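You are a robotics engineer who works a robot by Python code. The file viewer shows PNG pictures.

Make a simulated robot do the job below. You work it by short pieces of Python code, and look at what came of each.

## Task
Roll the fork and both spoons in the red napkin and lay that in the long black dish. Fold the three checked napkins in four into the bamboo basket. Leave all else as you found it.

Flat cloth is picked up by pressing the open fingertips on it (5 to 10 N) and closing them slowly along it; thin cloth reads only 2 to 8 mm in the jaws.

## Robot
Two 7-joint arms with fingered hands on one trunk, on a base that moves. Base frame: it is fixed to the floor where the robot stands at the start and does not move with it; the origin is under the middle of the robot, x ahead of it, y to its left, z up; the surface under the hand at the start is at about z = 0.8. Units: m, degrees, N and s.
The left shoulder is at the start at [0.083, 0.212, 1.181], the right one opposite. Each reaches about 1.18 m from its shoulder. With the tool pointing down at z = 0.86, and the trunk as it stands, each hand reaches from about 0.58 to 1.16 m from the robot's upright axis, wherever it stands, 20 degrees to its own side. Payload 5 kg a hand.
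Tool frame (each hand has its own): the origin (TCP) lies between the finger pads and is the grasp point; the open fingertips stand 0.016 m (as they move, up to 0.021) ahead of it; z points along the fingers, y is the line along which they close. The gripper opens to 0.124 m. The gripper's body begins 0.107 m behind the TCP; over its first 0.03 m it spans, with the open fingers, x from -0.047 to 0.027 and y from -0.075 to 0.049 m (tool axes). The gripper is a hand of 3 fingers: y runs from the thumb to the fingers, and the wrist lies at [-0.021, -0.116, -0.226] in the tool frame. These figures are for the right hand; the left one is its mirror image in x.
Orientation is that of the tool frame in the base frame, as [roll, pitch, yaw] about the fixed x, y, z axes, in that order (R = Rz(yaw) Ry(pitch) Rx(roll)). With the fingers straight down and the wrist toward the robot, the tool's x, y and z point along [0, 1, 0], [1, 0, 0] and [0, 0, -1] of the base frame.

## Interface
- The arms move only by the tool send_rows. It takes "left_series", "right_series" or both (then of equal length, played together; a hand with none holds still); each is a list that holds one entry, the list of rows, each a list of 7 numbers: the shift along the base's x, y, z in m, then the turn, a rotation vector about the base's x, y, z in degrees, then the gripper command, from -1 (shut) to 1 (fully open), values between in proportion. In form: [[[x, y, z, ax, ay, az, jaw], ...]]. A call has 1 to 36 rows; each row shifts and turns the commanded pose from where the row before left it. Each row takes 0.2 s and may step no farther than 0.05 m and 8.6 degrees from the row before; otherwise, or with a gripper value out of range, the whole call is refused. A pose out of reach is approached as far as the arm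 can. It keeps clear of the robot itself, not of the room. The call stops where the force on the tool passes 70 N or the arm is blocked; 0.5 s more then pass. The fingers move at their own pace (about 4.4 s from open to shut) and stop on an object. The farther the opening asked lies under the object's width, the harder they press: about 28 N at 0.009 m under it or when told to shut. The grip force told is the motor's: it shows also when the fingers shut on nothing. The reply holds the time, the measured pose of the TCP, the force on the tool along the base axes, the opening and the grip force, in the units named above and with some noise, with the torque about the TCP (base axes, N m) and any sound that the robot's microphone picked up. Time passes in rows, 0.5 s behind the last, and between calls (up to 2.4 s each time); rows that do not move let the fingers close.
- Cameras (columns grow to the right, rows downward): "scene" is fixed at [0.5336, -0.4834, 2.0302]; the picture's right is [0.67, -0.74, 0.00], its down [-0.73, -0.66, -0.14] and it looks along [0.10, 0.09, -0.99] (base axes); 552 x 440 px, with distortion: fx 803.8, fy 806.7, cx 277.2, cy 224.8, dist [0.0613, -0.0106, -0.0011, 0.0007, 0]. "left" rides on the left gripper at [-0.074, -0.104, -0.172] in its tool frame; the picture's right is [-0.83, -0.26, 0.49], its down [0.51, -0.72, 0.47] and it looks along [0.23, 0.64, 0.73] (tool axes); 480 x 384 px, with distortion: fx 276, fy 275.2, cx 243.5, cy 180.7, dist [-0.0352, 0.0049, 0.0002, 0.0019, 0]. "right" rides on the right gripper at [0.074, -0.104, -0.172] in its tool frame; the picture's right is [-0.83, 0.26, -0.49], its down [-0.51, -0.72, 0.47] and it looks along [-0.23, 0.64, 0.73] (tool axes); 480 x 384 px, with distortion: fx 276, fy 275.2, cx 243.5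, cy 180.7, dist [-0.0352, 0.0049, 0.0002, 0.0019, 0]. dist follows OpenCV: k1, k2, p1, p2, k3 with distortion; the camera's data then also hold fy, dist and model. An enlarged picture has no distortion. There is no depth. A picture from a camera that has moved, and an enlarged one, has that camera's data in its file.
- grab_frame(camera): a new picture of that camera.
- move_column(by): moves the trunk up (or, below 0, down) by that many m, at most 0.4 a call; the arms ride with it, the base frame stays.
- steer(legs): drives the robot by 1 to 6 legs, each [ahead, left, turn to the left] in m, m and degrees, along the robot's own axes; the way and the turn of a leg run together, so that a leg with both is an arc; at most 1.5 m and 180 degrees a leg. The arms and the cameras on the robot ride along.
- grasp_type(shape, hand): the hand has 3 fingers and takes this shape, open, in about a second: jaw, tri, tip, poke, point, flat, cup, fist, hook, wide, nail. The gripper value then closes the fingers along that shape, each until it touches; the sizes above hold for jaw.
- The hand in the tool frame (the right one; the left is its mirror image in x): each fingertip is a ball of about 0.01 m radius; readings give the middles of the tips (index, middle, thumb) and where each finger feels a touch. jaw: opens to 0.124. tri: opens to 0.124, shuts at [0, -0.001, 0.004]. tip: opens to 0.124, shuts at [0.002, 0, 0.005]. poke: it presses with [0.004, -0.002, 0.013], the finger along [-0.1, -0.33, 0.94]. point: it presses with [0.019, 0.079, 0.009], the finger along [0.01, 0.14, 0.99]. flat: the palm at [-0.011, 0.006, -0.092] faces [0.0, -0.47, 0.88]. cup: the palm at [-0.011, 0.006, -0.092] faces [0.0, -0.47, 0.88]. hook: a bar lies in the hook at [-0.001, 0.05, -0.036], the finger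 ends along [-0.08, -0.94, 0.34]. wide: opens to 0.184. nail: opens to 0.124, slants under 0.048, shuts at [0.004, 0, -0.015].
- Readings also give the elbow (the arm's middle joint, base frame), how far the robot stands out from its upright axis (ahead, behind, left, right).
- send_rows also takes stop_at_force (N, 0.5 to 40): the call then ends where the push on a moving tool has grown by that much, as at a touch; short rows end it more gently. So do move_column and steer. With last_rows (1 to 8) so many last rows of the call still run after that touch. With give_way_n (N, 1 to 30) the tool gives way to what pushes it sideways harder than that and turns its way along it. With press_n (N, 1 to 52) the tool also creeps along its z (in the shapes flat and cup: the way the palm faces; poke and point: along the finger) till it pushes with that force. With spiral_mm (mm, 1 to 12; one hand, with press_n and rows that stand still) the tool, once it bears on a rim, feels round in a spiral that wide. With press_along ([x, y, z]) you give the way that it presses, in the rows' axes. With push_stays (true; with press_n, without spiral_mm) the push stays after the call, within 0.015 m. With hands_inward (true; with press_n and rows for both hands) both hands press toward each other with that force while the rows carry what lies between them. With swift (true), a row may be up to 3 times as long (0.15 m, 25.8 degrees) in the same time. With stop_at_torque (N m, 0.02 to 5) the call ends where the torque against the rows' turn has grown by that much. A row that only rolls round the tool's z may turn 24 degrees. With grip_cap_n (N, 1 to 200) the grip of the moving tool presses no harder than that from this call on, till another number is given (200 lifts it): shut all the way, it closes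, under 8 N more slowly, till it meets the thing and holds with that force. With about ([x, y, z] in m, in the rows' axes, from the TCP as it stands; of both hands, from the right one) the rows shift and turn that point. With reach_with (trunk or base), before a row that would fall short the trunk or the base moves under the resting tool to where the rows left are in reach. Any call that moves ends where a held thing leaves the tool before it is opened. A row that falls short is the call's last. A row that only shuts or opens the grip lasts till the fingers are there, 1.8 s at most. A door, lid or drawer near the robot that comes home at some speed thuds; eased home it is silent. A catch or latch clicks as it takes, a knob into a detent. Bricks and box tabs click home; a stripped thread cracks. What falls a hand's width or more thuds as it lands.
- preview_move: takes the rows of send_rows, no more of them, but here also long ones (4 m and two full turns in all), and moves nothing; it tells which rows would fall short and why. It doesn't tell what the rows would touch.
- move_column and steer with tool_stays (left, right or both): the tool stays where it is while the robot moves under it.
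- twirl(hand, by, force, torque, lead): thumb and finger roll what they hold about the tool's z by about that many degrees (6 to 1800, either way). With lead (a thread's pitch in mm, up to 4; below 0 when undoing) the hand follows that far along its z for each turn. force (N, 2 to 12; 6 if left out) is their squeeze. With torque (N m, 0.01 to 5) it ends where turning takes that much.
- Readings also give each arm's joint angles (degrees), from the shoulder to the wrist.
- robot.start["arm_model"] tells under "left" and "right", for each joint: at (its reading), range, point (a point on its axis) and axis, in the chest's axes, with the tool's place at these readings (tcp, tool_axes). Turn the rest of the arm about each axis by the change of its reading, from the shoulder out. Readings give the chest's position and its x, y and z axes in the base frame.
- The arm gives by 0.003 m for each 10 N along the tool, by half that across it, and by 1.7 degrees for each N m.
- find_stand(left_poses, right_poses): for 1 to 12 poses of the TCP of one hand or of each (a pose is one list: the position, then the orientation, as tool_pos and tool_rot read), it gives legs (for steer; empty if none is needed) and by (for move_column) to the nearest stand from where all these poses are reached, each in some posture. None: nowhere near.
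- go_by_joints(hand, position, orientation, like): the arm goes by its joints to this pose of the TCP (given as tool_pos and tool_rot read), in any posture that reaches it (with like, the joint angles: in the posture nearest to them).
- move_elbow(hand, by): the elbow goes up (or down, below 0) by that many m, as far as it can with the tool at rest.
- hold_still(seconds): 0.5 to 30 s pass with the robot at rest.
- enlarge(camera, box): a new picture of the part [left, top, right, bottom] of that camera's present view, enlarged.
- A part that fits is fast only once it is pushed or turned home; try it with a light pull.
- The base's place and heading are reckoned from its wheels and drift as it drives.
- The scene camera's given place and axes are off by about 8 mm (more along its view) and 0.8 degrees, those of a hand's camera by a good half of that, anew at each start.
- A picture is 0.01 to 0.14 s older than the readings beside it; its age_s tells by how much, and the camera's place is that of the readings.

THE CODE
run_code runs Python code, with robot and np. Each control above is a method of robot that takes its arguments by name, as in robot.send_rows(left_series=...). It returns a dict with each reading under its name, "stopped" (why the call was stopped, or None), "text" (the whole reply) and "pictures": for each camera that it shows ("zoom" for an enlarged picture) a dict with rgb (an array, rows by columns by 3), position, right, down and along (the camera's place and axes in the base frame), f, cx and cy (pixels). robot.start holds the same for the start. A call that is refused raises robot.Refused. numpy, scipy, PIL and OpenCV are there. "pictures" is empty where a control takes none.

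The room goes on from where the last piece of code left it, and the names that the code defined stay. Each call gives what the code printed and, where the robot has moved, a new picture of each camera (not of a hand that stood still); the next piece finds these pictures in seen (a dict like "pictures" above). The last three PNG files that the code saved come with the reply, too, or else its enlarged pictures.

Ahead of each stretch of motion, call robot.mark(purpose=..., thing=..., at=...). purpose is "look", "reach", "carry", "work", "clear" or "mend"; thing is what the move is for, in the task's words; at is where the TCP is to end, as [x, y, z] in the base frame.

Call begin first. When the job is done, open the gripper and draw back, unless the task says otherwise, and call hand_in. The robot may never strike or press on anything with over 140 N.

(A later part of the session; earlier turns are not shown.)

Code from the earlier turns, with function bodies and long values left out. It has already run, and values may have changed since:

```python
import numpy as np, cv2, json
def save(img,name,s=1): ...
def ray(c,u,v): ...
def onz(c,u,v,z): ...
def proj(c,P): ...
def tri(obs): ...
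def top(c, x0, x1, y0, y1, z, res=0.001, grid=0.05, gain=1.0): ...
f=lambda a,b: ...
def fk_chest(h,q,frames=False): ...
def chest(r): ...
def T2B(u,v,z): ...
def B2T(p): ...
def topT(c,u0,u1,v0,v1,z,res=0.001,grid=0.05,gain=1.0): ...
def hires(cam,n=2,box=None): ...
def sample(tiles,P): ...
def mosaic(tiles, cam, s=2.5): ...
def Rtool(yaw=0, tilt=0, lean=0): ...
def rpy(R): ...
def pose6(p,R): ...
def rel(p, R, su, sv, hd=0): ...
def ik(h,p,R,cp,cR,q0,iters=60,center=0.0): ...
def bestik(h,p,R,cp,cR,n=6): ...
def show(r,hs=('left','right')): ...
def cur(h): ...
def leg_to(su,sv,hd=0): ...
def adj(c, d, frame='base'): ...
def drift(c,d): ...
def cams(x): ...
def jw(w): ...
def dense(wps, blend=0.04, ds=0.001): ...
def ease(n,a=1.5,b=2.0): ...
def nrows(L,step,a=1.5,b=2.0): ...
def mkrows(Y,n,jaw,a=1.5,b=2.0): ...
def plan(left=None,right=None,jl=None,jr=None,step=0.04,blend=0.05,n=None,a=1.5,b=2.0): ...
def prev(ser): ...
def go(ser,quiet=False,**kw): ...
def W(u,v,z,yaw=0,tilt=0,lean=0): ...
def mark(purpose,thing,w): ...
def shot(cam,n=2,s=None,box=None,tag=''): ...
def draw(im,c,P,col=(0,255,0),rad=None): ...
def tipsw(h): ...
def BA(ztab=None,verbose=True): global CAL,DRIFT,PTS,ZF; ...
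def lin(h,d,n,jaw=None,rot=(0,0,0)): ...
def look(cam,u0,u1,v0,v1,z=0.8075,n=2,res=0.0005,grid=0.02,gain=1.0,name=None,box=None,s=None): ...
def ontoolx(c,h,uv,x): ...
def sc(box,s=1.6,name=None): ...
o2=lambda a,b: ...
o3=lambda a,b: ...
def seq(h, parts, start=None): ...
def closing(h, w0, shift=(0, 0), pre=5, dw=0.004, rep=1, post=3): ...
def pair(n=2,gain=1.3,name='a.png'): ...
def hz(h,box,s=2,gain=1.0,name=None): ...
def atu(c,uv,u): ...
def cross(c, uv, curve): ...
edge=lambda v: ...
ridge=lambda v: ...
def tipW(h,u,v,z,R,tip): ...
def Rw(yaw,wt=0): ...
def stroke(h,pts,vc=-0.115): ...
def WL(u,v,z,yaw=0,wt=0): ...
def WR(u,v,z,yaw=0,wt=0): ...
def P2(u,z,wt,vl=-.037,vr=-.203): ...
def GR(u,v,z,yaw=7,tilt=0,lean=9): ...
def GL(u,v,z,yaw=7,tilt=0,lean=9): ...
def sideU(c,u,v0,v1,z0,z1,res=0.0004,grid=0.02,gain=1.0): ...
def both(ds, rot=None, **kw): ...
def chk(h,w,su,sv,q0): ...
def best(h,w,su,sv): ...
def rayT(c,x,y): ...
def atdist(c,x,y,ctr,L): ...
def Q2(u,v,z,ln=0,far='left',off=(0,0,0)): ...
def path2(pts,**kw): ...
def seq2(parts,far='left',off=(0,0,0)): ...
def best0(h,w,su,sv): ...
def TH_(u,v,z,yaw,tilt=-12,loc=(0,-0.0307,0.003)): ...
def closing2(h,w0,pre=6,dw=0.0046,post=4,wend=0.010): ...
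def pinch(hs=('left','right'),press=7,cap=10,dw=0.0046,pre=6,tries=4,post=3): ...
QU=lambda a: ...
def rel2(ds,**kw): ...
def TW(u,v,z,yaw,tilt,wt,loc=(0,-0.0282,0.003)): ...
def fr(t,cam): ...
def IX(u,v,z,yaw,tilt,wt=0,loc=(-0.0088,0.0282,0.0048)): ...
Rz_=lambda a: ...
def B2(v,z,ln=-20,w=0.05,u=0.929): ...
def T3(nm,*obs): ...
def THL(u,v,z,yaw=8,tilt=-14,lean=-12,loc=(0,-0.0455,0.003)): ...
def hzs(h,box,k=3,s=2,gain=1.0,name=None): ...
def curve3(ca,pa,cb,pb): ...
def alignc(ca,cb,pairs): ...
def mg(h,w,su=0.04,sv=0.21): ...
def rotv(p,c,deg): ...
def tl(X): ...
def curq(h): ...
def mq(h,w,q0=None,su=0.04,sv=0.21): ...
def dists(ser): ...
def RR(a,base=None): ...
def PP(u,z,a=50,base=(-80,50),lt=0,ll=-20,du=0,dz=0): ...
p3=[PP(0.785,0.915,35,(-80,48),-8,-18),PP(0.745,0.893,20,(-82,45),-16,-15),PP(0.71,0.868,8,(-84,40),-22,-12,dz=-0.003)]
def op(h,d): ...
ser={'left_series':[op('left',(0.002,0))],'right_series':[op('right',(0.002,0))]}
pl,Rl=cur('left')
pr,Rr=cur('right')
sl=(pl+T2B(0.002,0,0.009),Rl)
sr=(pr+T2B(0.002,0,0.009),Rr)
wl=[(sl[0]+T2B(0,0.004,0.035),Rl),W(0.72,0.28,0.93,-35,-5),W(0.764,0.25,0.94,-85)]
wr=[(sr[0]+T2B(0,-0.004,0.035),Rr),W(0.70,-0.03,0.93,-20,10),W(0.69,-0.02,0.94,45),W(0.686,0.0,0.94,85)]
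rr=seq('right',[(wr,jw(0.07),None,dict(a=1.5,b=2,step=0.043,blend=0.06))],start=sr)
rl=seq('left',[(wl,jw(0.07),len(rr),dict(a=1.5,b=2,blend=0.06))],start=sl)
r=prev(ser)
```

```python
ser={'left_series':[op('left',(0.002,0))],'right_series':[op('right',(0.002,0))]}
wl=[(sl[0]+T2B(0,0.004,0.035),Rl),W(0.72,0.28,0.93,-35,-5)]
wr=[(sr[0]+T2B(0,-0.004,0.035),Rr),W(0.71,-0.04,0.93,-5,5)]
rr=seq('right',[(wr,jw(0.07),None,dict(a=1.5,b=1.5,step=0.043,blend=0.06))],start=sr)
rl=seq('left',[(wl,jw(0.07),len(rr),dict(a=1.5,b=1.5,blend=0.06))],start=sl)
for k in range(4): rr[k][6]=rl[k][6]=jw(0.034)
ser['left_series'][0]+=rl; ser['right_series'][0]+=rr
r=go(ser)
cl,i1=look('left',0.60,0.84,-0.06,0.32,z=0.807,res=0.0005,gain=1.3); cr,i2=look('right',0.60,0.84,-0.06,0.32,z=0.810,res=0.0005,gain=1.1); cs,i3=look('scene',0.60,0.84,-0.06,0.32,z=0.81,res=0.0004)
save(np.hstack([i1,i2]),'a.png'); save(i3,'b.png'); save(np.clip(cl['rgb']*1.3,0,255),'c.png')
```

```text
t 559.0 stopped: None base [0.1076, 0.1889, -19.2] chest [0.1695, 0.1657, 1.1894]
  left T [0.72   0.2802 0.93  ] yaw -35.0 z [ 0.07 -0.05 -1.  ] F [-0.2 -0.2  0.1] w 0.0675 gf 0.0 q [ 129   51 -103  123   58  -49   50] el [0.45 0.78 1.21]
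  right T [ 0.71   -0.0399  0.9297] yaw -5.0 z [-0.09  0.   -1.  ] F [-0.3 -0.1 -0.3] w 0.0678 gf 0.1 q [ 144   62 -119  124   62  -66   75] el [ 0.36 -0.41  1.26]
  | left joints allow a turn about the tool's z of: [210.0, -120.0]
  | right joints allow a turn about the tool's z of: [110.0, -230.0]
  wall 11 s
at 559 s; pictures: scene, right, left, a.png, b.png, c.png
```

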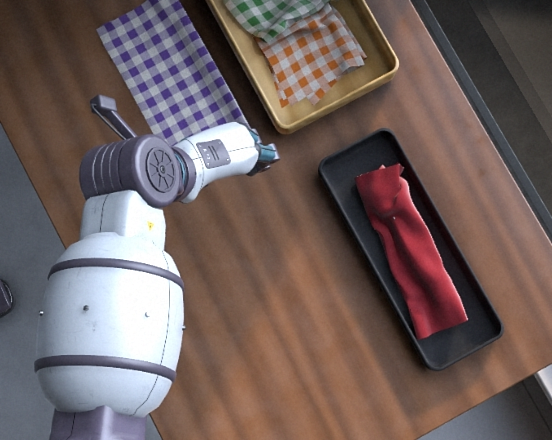

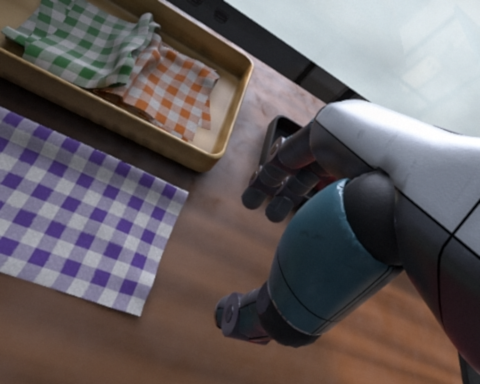

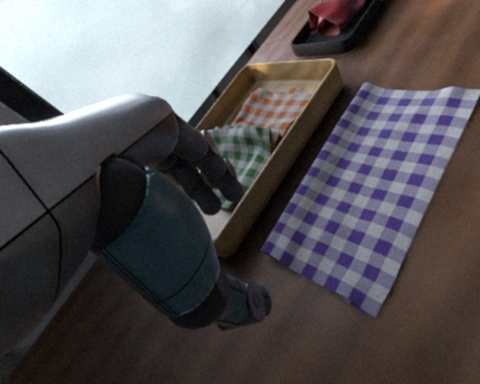

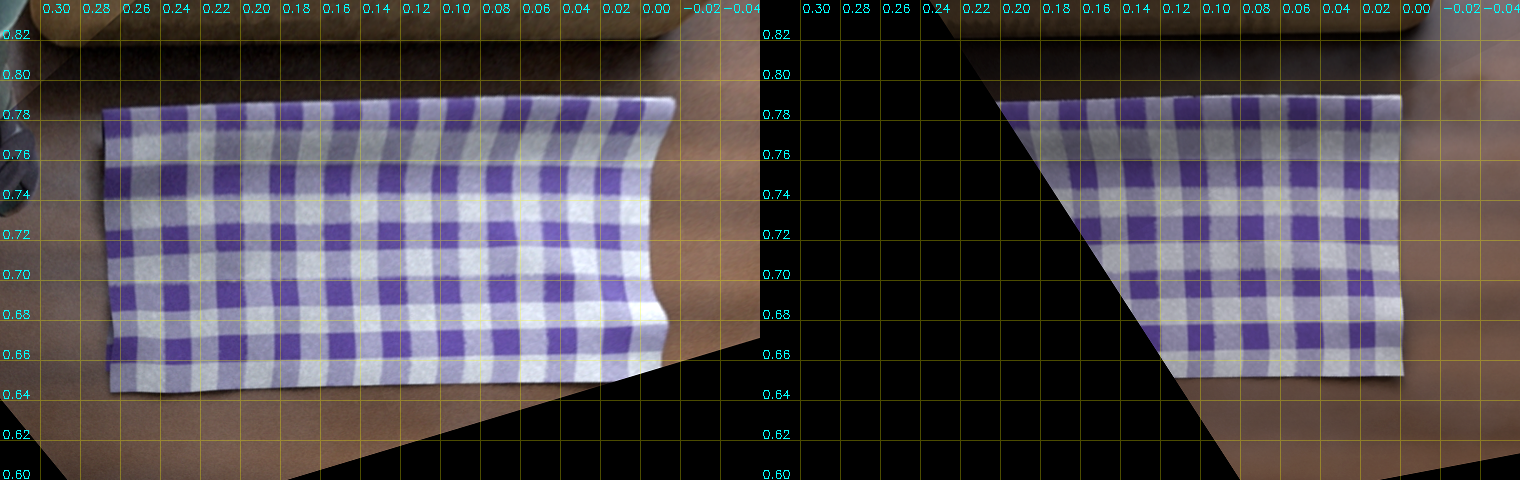

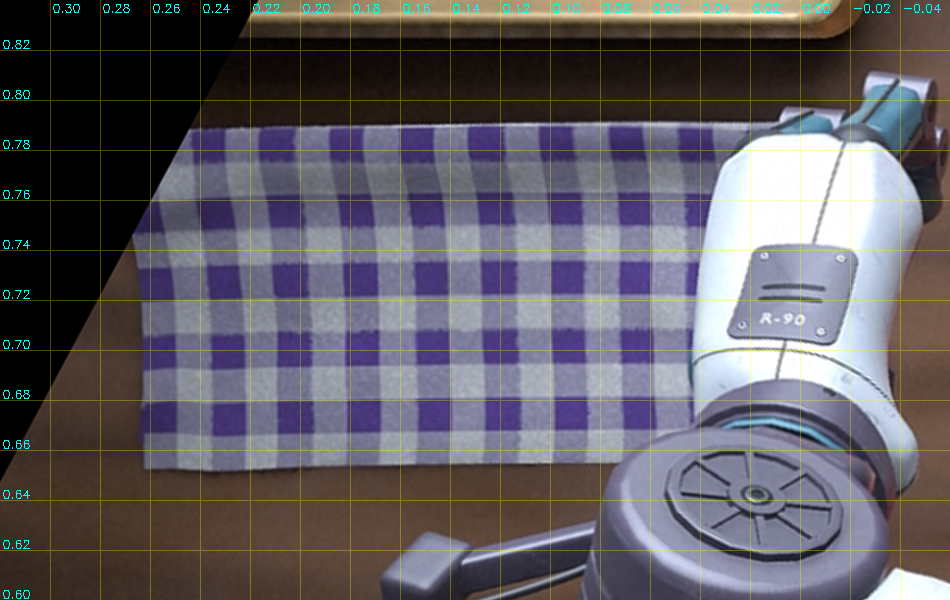

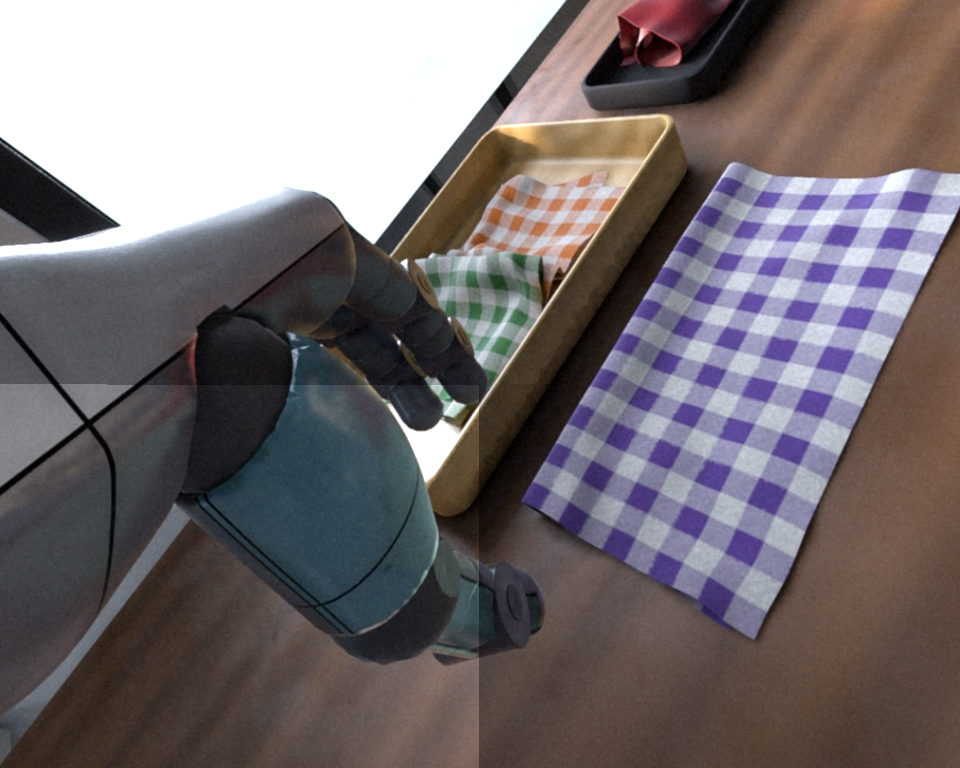

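```python
wl=[W(0.755,0.27,0.925,-80),W(0.759,0.22,0.90,-90),W(0.759,0.131,0.86,-90),W(0.759,0.131,0.8225,-90)]
wr=[W(0.685,-0.02,0.925,70),W(0.683,0.04,0.90,90),W(0.683,0.1335,0.863,90),W(0.683,0.1335,0.826,90)]
rr=seq('right',[(wr[:2],jw(0.07),None,dict(a=1.5,b=0,step=0.044,blend=0.05))]); rl=seq('left',[(wl[:2],jw(0.07),len(rr),dict(a=1.5,b=0,blend=0.05))])
rr+=seq('right',[(wr[2:],jw(0.07),8,dict(a=0,b=3,blend=0.03))],start=wr[1]); rl+=seq('left',[(wl[2:],jw(0.07),8,dict(a=0,b=3,blend=0.03))],start=wl[1])
ser={'left_series':[rl],'right_series':[rr]}
r=prev(ser)
if 'every row is in reach' in r['text']:
    mark('reach','purple checked napkin',wl[-1])
    r=go(ser)
    for h in ('left','right'): print(h,[B2T(t).round(4) for t in tipsw(h)])
    cl,i1=look('left',0.60,0.84,-0.06,0.32,z=0.807,res=0.0005,gain=1.3); cr,i2=look('right',0.60,0.84,-0.06,0.32,z=0.810,res=0.0005,gain=1.1)
    save(np.hstack([i1,i2]),'a.png')
```

```text
preview [21, 21] every row is in reach
left fingertips at the last pose, as now bent (base frame): [[0.737, -0.168, 0.817], [0.759, -0.176, 0.818], [0.774, -0.085, 0.819]]
right fingertips at the last pose, as now bent (base frame): [[0.694, -0.057, 0.821], [0.718, -0.064, 0.821], [0.673, -0.145, 0.822]]
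t 563.7 stopped: None base [0.1076, 0.1889, -19.2] chest [0.1692, 0.1654, 1.1903]
  left T [0.7589 0.1303 0.8227] yaw -90.0 z [-0.  0. -1.] F [-0.4 -0.   0.5] w 0.0675 gf 0.0 q [ 118   28 -101   91  108  -46  -37] el [0.56 0.62 1.14]
  right T [0.6821 0.1329 0.8256] yaw 90.0 z [ 0. -0. -1.] F [-0.3  0.1  0. ] w 0.0678 gf 0.0 q [ 127   47 -114  109  114  -40  -45] el [ 0.47 -0.33  1.2 ]
  | left joints allow a turn about the tool's z of: [150.0, -90.0]
  | right joints allow a turn about the tool's z of: [20.0, -80.0]
  wall 6 s
left [array([0.7513, 0.0851, 0.8172]), array([0.7751, 0.0853, 0.8189]), array([0.7587, 0.1771, 0.819 ])]
right [array([0.6734, 0.1772, 0.8206]), array([0.698 , 0.1774, 0.8205]), array([0.683 , 0.0866, 0.8213])]
at 564 s; pictures: scene, right, left, a.png
```

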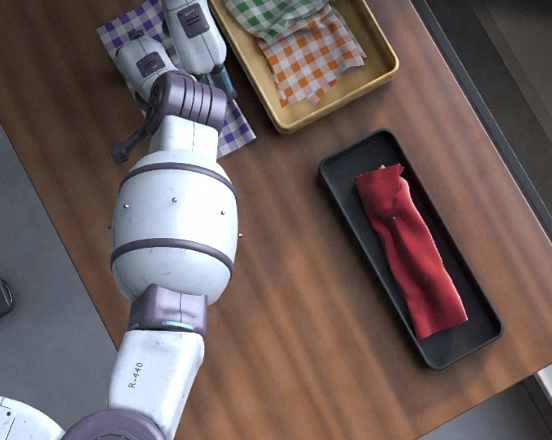

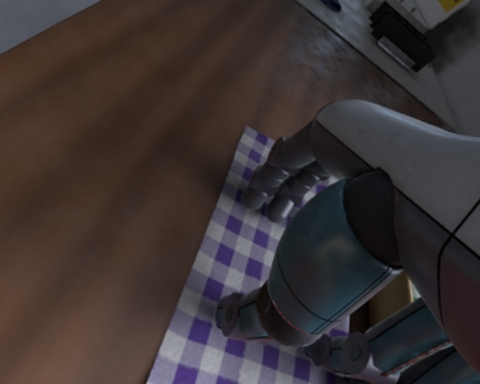

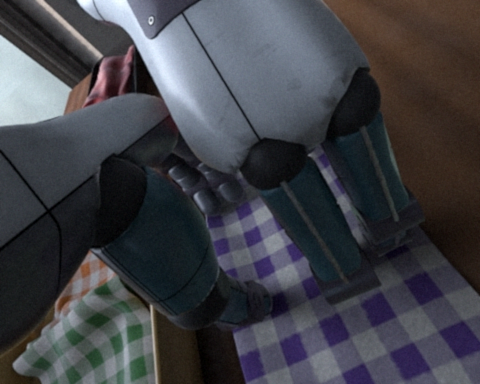

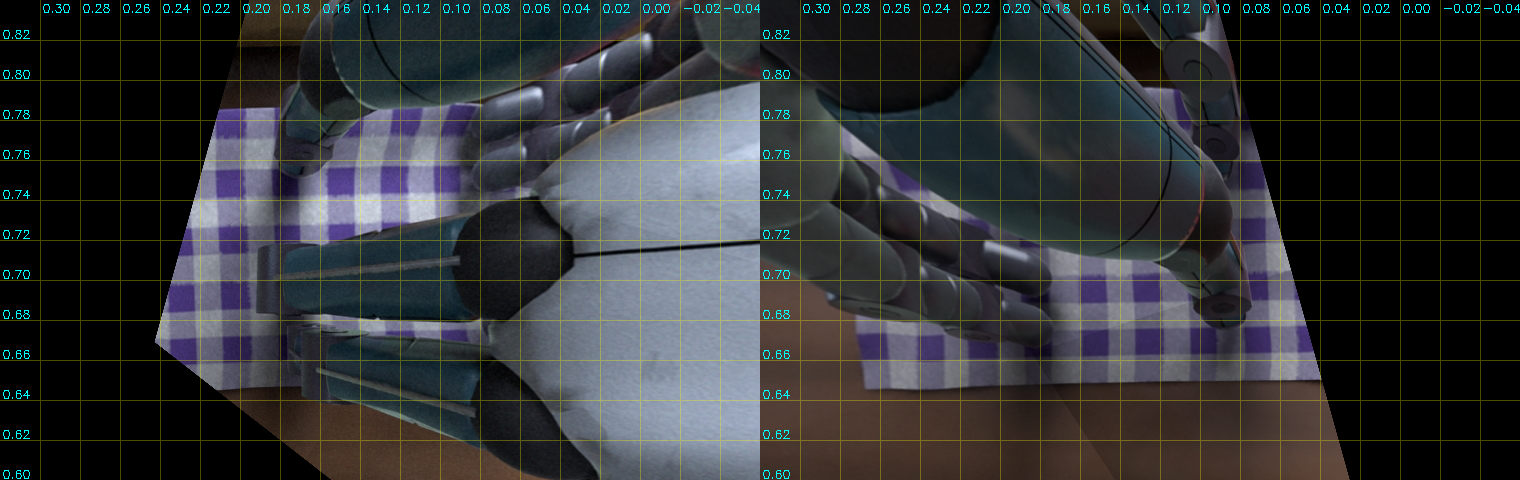

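```python
mark('work','purple checked napkin',T2B(0.759,0.131,0.819))
ser={}
for h,dv in (('left',0.001),('right',0.003)):
    rows=closing2(h,0.07,pre=6,dw=0.0046,post=3); rows[0][:3]=[float(x) for x in T2B(0,dv,-0.001)]; ser[h+'_series']=[rows]
print(len(rows))
r=go(ser,press_n=7,grip_cap_n=10)
if r['stopped']: r=pinch(pre=1)
zl=hzs('left',[150,150,400,384],k=1,gain=1.8,name='a.png'); zr=hzs('right',[100,130,350,384],k=1,gain=1.6,name='b.png')
```

```text
37
Traceback (most recent call last):
  File "code230", line 6, in <module>
    r=go(ser,press_n=7,grip_cap_n=10)
  File "code12", line 43, in go
    t0=time.time(); r=robot.send_rows(**ser,**kw)
                      ~~~~~~~~~~~~~~~^^^^^^^^^^^^
Refused: the rows must be a list of 1 to 36 entries
at 564 s; pictures: none, as the robot has not moved
```

```python
ser={}
for h,dv in (('left',0.001),('right',0.003)):
    rows=closing2(h,0.0695,pre=6,dw=0.0046,post=3)[:36]; rows[0][:3]=[float(x) for x in T2B(0,dv,-0.001)]; ser[h+'_series']=[rows]
print(len(rows),rows[-4:])
r=go(ser,press_n=7,grip_cap_n=10)
if r['stopped']: r=pinch(pre=1)
zl=hzs('left',[150,150,400,384],k=1,gain=1.8,name='a.png'); zr=hzs('right',[100,130,350,384],k=1,gain=1.6,name='b.png')
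```

```text
35 [[0.0, 0.0, 0.0, 0.0, 0.0, 0.0, -0.8387096774193549], [0.0, 0.0, 0.0, 0.0, 0.0, 0.0, -1.0], [0.0, 0.0, 0.0, 0.0, 0.0, 0.0, -1.0], [0.0, 0.0, 0.0, 0.0, 0.0, 0.0, -1.0]]
t 572.6 stopped: None base [0.1076, 0.1889, -19.2] chest [0.1682, 0.1662, 1.1903]
  left T [0.7582 0.1318 0.8156] yaw -90.0 z [-0.  0. -1.] F [-0.5 -0.8  7.6] w 0.0096 gf 9.6 q [ 116   28 -100   91  107  -46  -37] el [0.56 0.62 1.14]
  right T [0.6825 0.1371 0.8192] yaw 89.9 z [ 0.01  0.   -1.  ] F [1.  1.5 7.9] w 0.007 gf 9.8 q [ 126   47 -114  108  114  -40  -45] el [ 0.47 -0.33  1.2 ]
  | left joints allow a turn about the tool's z of: [150.0, -90.0]
  | right joints allow a turn about the tool's z of: [20.0, -80.0]
  wall 39 s
at 573 s; pictures: scene, right, left, a.png, b.png
```

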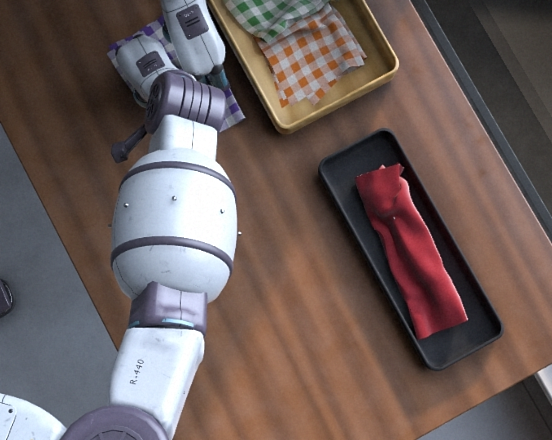

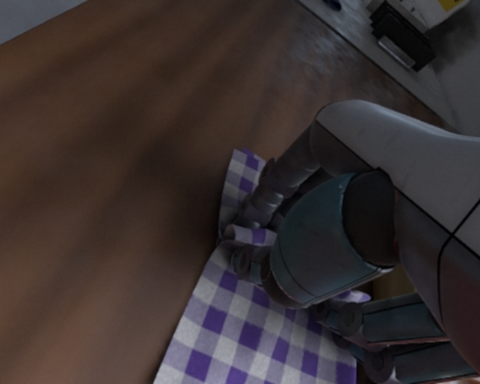

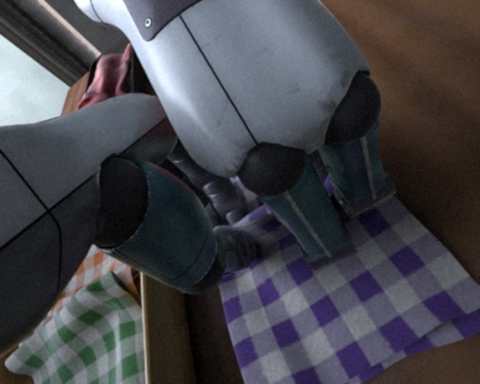

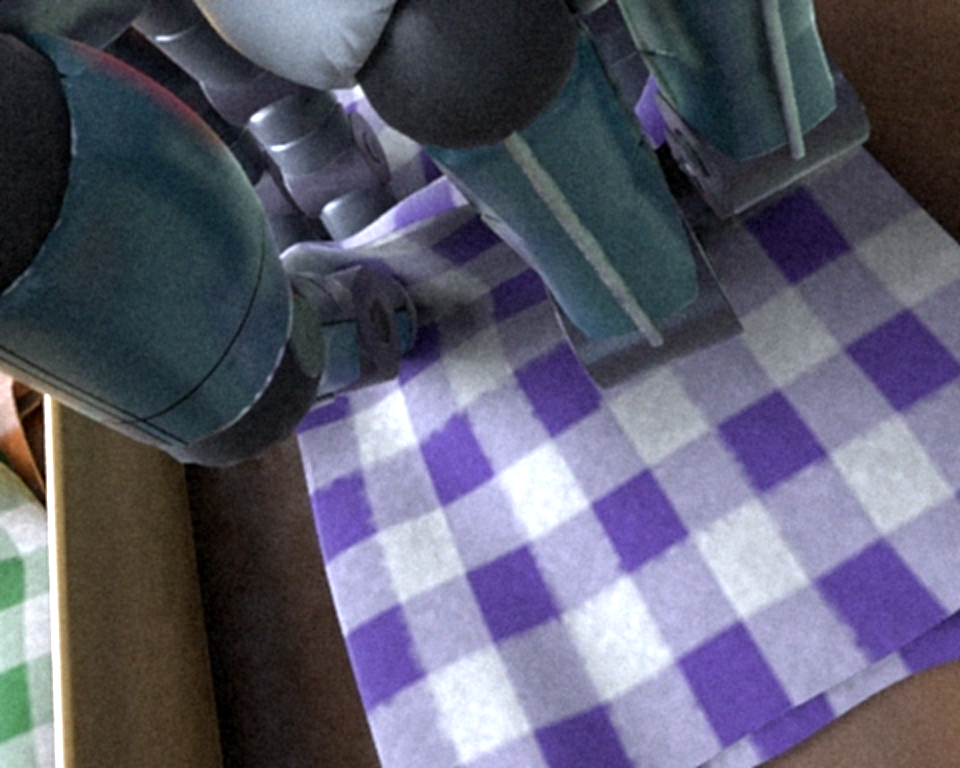

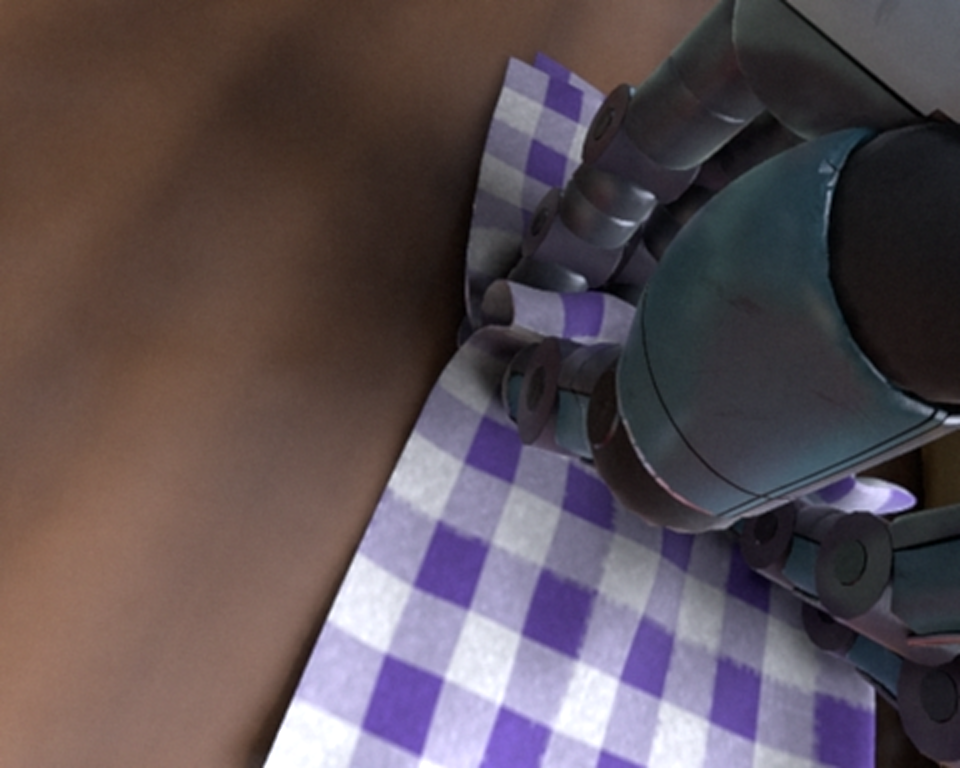

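```python
mark('carry','purple checked napkin',T2B(0.97,0.17,0.86))
ser={}
for h in ('left','right'):
    ser[h+'_series']=[lin(h,(0,0,0.016),4)+lin(h,(0,0.002,0.016),2)+lin(h,(0,0.012,0.075),5)+lin(h,(0,0.012,0.03),3)]
r=go(ser)
zl=hzs('left',[130,150,430,384],k=2,gain=1.8,name='a.png'); zr=hzs('right',[80,150,380,384],k=1,gain=1.6,name='b.png'); zs=sc([80,0,260,140],1.6,'c.png')
```

```text
t 575.9 stopped: None base [0.1076, 0.1889, -19.2] chest [0.1695, 0.1653, 1.1887]
  left T [0.7584 0.158  0.9482] yaw -90.1 z [-0.  0. -1.] F [-0.4 -0.3 -0.2] w 0.0083 gf 10.5 q [125  32 -96  95 113 -54 -35] el [0.55 0.65 1.2 ]
  right T [0.6822 0.1617 0.9514] yaw 90.1 z [ 0. -0. -1.] F [-0.2  0.  -0.3] w 0.0067 gf 9.8 q [ 136   46 -109  111  119  -48  -38] el [ 0.47 -0.32  1.26]
  | left joints allow a turn about the tool's z of: [150.0, -90.0]
  | right joints allow a turn about the tool's z of: [160.0, -80.0]
  wall 19 s
at 577 s; pictures: scene, right, left, a.png, b.png, c.png
```

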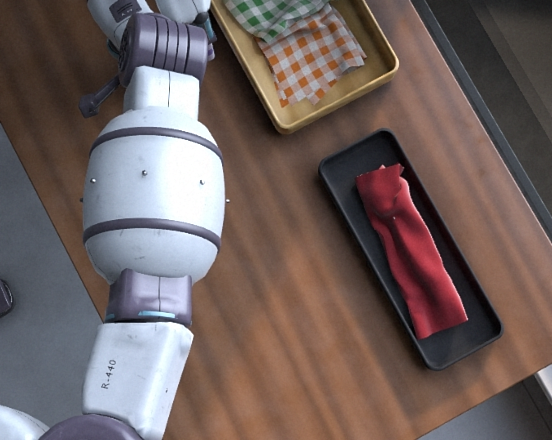

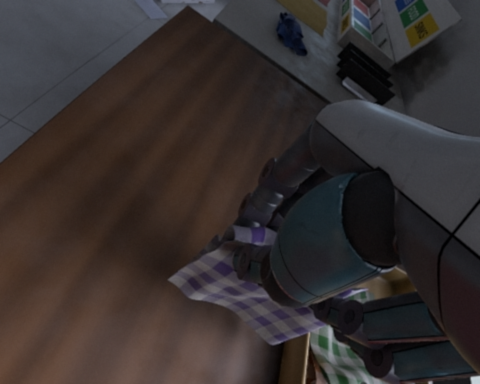

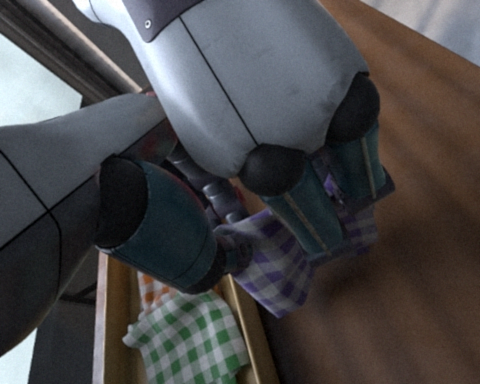

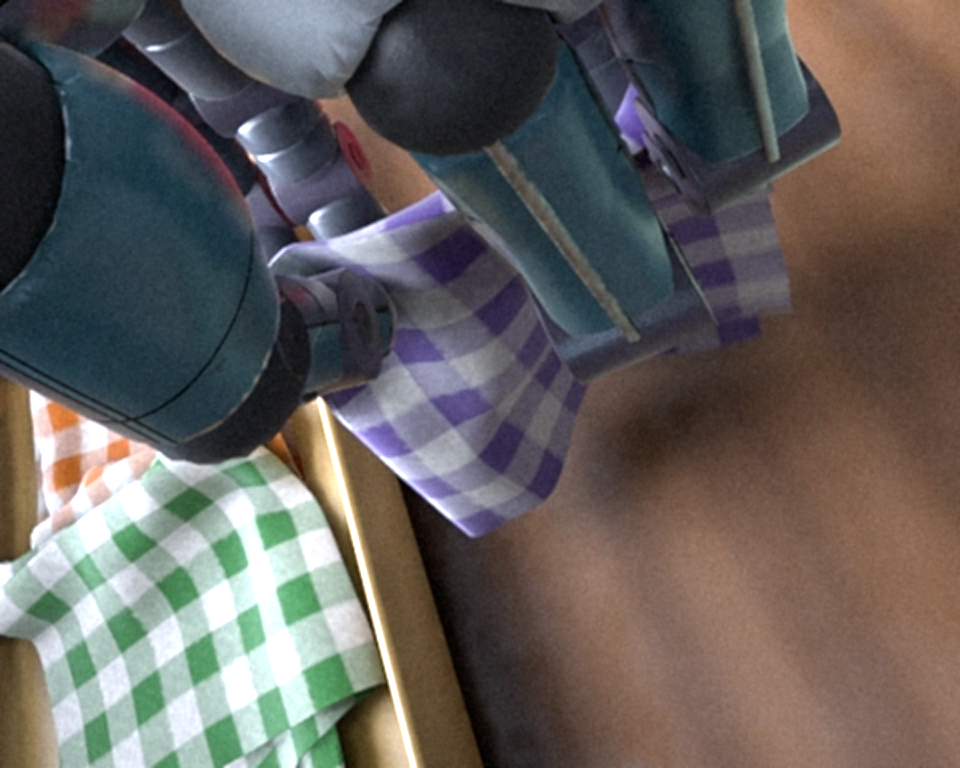

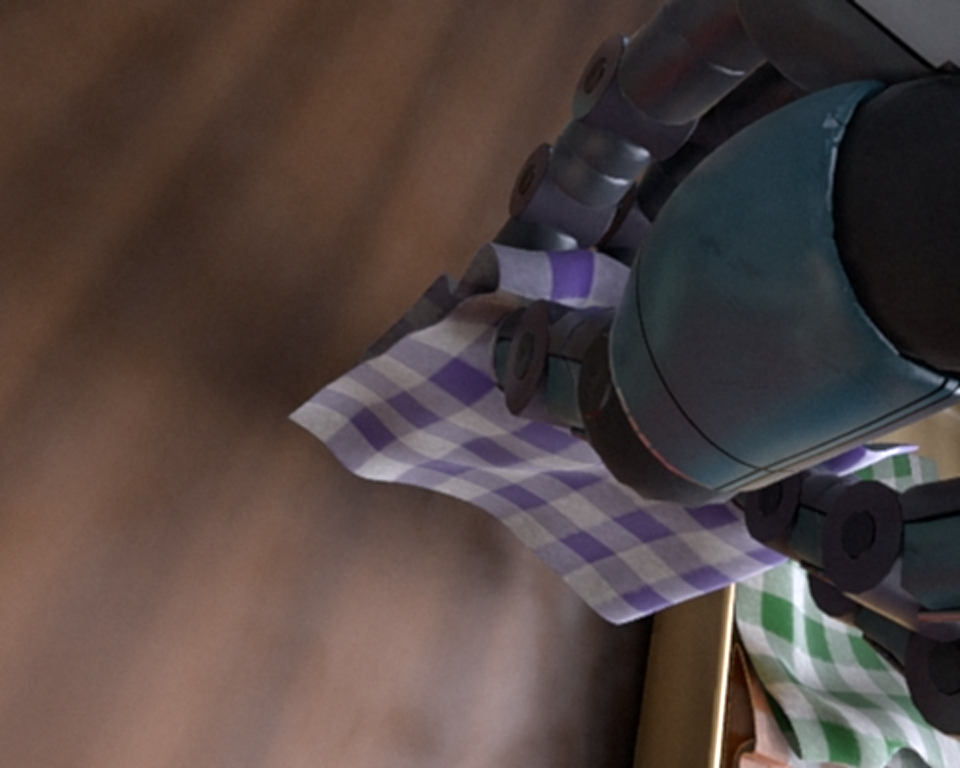

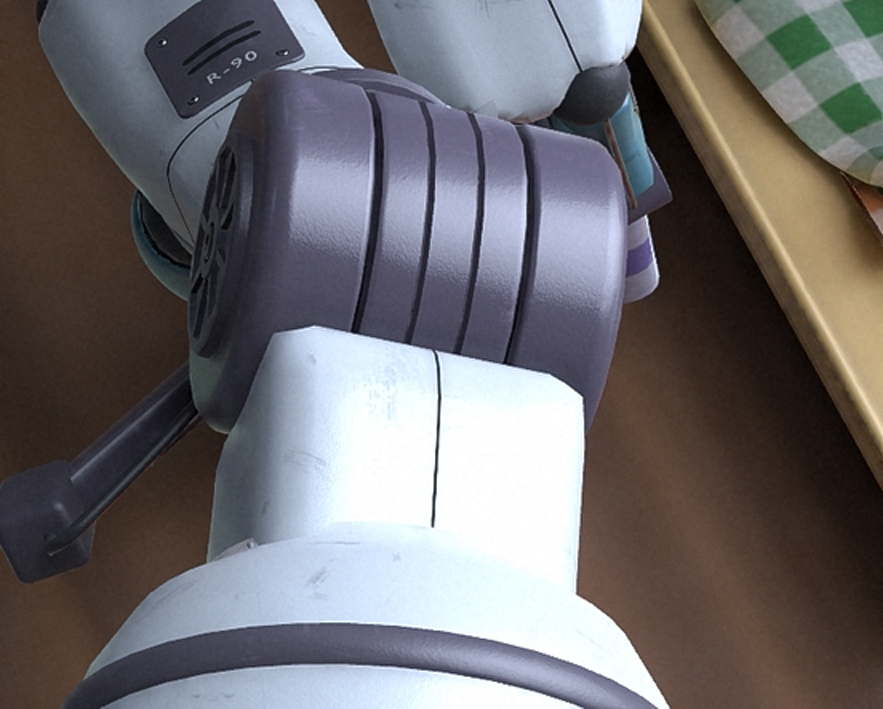

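```python
OF3=(-0.0038,0.0023,0.0008)
pa=[(0.74,0.25,0.985,0),(0.83,0.375,0.99,0),(0.928,0.385,0.975,0),(0.928,0.375,0.945,0)]
ser=path2(pa,far='left',off=OF3,step=0.03,blend=0.08,a=2,b=3)
r=prev(ser)
pb=[(0.928,0.30,0.925,10),(0.928,0.235,0.89,18),(0.928,0.18,0.868,26)]
r2=prev(path2(pa+pb,far='left',off=OF3,step=0.04,blend=0.03))
```

```text
preview [16, 16] every row is in reach
left fingertips at the last pose, as now bent (base frame): [[1.022, 0.022, 0.938], [1.044, 0.015, 0.94], [1.036, 0.037, 0.941]]
right fingertips at the last pose, as now bent (base frame): [[0.957, 0.072, 0.941], [0.98, 0.065, 0.941], [0.959, 0.05, 0.943]]
preview [17, 17] every row is in reach
left fingertips at the last pose, as now bent (base frame): [[0.958, -0.159, 0.857], [0.98, -0.166, 0.858], [0.971, -0.147, 0.868]]
right fingertips at the last pose, as now bent (base frame): [[0.893, -0.111, 0.87], [0.916, -0.118, 0.87], [0.895, -0.132, 0.862]]
at 577 s; pictures: scene
```

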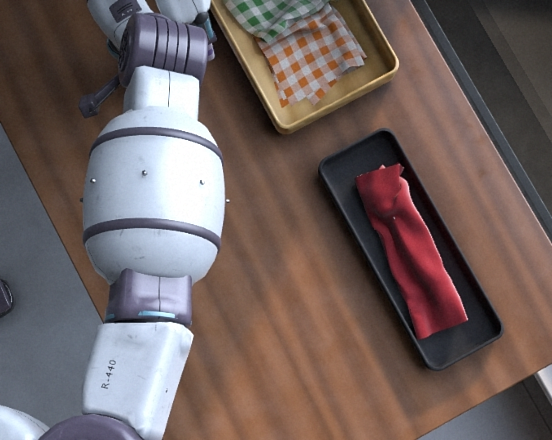

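```python
pa=[(0.74,0.25,0.985,0),(0.83,0.375,0.99,0),(0.928,0.385,0.975,0),(0.928,0.372,0.937,0),(0.928,0.30,0.925,10),(0.928,0.24,0.892,18)]
ser=path2(pa,far='left',off=OF3,step=0.026,blend=0.05,a=2,b=2)
r=prev(ser)
if 'every row is in reach' in r['text']:
    r=go(ser)
    cl,i1=look('left',0.80,1.06,0.08,0.38,z=0.83,res=0.0005,gain=1.4); cr,i2=look('right',0.80,1.06,0.08,0.38,z=0.83,res=0.0005,gain=1.3)
    save(np.hstack([i1,i2]),'a.png'); save(np.clip(cl['rgb']*1.5,0,255),'b.png'); save(np.clip(cr['rgb']*1.5,0,255),'c.png')
```

```text
preview [23, 23] every row is in reach
left fingertips at the last pose, as now bent (base frame): [[0.978, -0.103, 0.882], [0.999, -0.11, 0.883], [0.991, -0.09, 0.891]]
right fingertips at the last pose, as now bent (base frame): [[0.913, -0.054, 0.892], [0.936, -0.061, 0.892], [0.915, -0.076, 0.887]]
t 582.3 stopped: None base [0.1076, 0.1889, -19.2] chest [0.1693, 0.1657, 1.1894]
  left T [0.9647 0.2367 0.8897] yaw -89.7 z [ 0.    0.31 -0.95] F [-0.2  0.3  0. ] w 0.0083 gf 10.0 q [ 122   12 -100   45  114  -74  -60] el [0.6  0.49 1.18]
  right T [0.8879 0.2407 0.8924] yaw 89.8 z [-0.    0.31 -0.95] F [ 0.5 -0.7  0. ] w 0.0067 gf 10.1 q [114  29 -90  70 136 -54 -69] el [ 0.55 -0.2   1.12]
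  | left joints allow a turn about the tool's z of: [20.0, -90.0]
  | right joints allow a turn about the tool's z of: [50.0, -80.0]
  wall 26 s
at 583 s; pictures: scene, right, left, a.png, b.png, c.png
```

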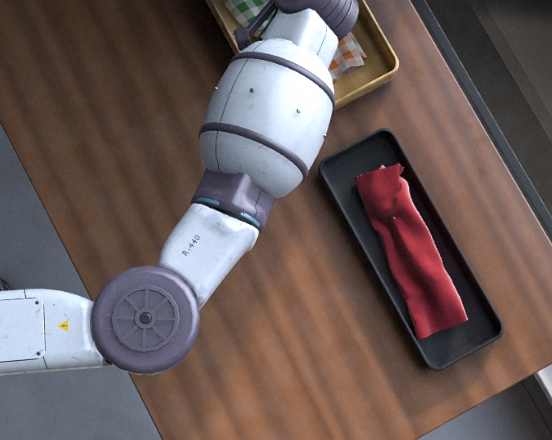

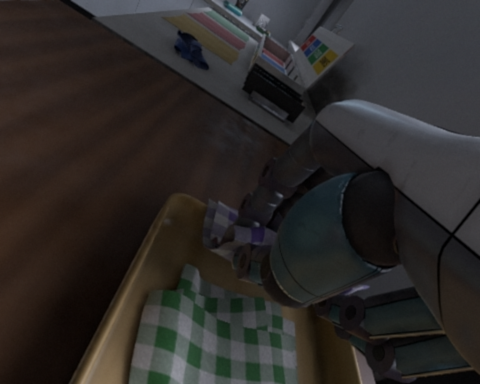

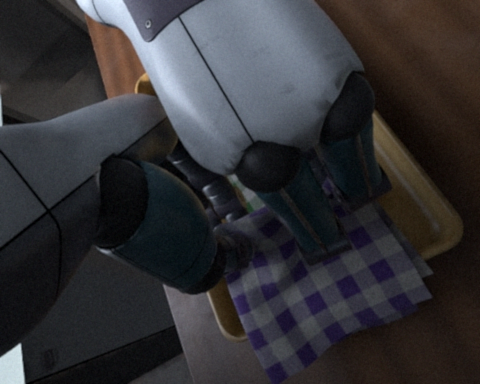

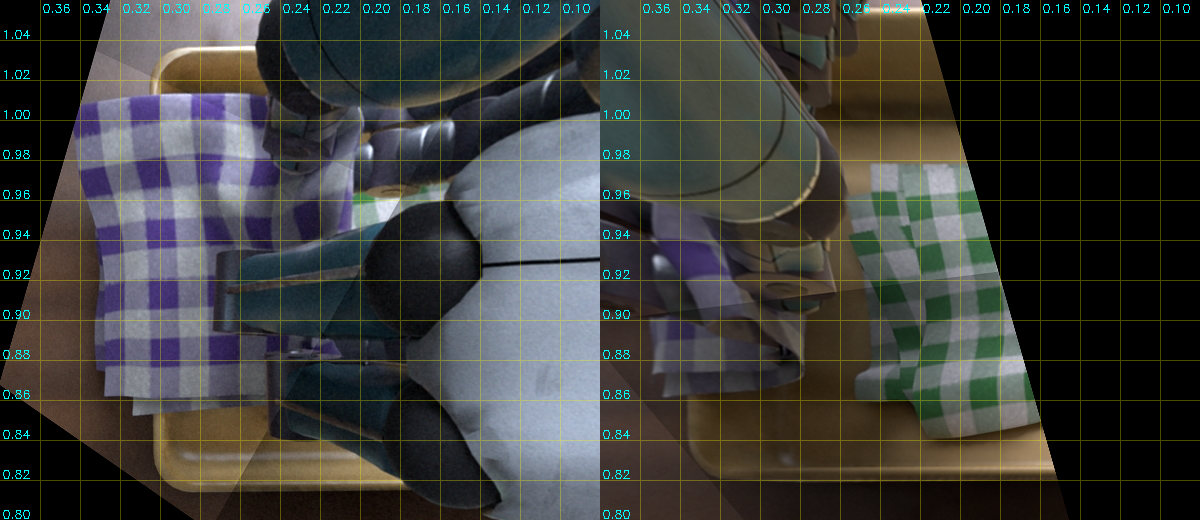

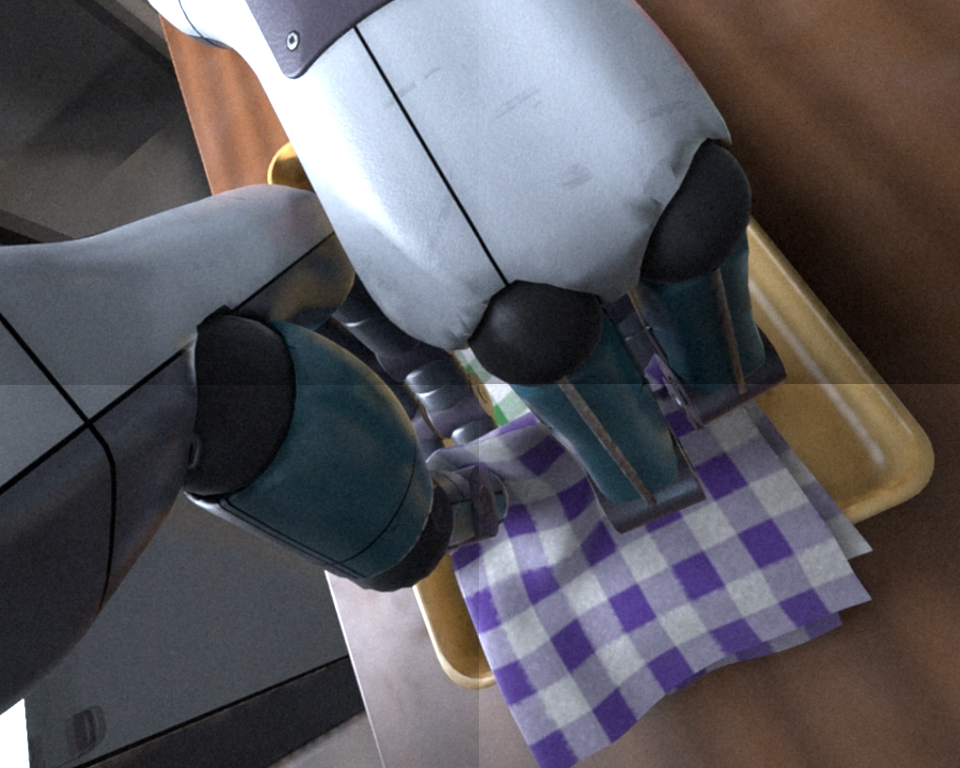

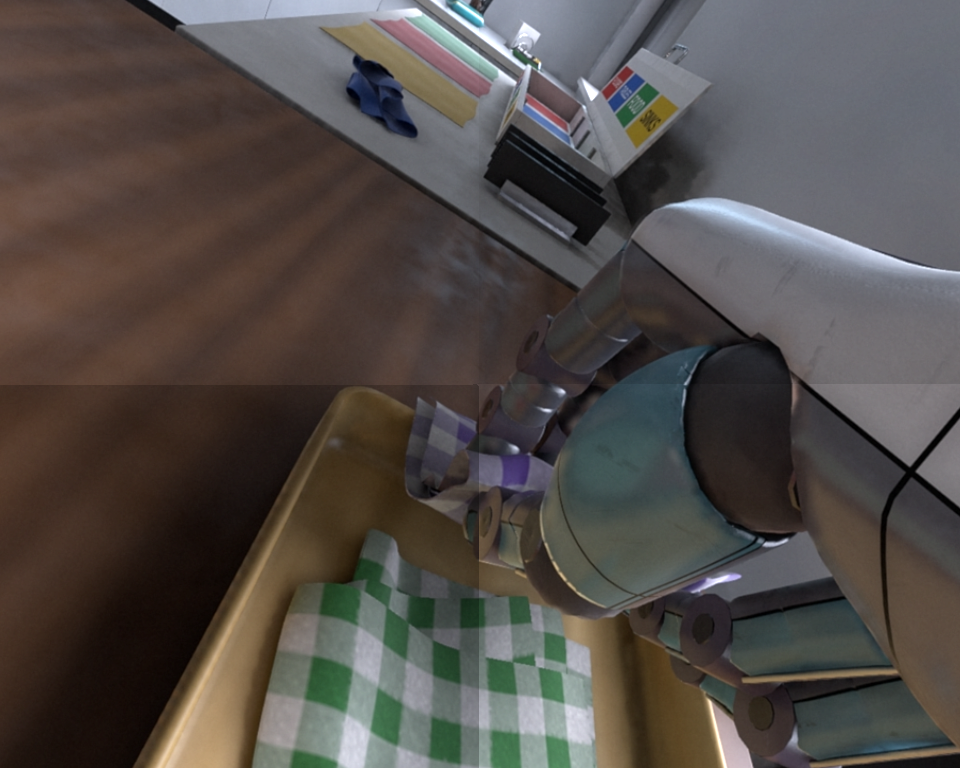

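```python
ser=path2([(0.924,0.205,0.878,22),(0.922,0.18,0.868,26)],far='left',off=OF3,step=0.013,blend=0.02,a=1.5,b=2)
r=go(ser)
cl,i1=look('left',0.80,1.06,0.08,0.38,z=0.825,res=0.0005,gain=1.4); cr,i2=look('right',0.80,1.06,0.08,0.38,z=0.83,res=0.0005,gain=1.3)
save(np.hstack([i1,i2]),'a.png'); save(np.clip(cl['rgb']*1.5,0,255),'b.png'); save(np.clip(cr['rgb']*1.7,0,255),'c.png')
```

```text
t 584.5 stopped: None base [0.1076, 0.1889, -19.2] chest [0.1692, 0.1657, 1.1894]
  left T [0.9575 0.1764 0.864 ] yaw -90.0 z [ 0.    0.44 -0.9 ] F [-0.2  0.2  0.3] w 0.0083 gf 9.9 q [ 121    2 -103   38  109  -76  -56] el [0.6  0.41 1.17]
  right T [0.8819 0.18   0.8672] yaw 89.9 z [ 0.    0.44 -0.9 ] F [ 0.4 -0.9 -0.5] w 0.0067 gf 10.3 q [106  35 -84  70 141 -56 -79] el [ 0.52 -0.24  1.08]
  | left joints allow a turn about the tool's z of: [10.0, -90.0]
  | right joints allow a turn about the tool's z of: [70.0, -80.0]
  wall 12 s
at 585 s; pictures: scene, right, left, a.png, b.png, c.png
```

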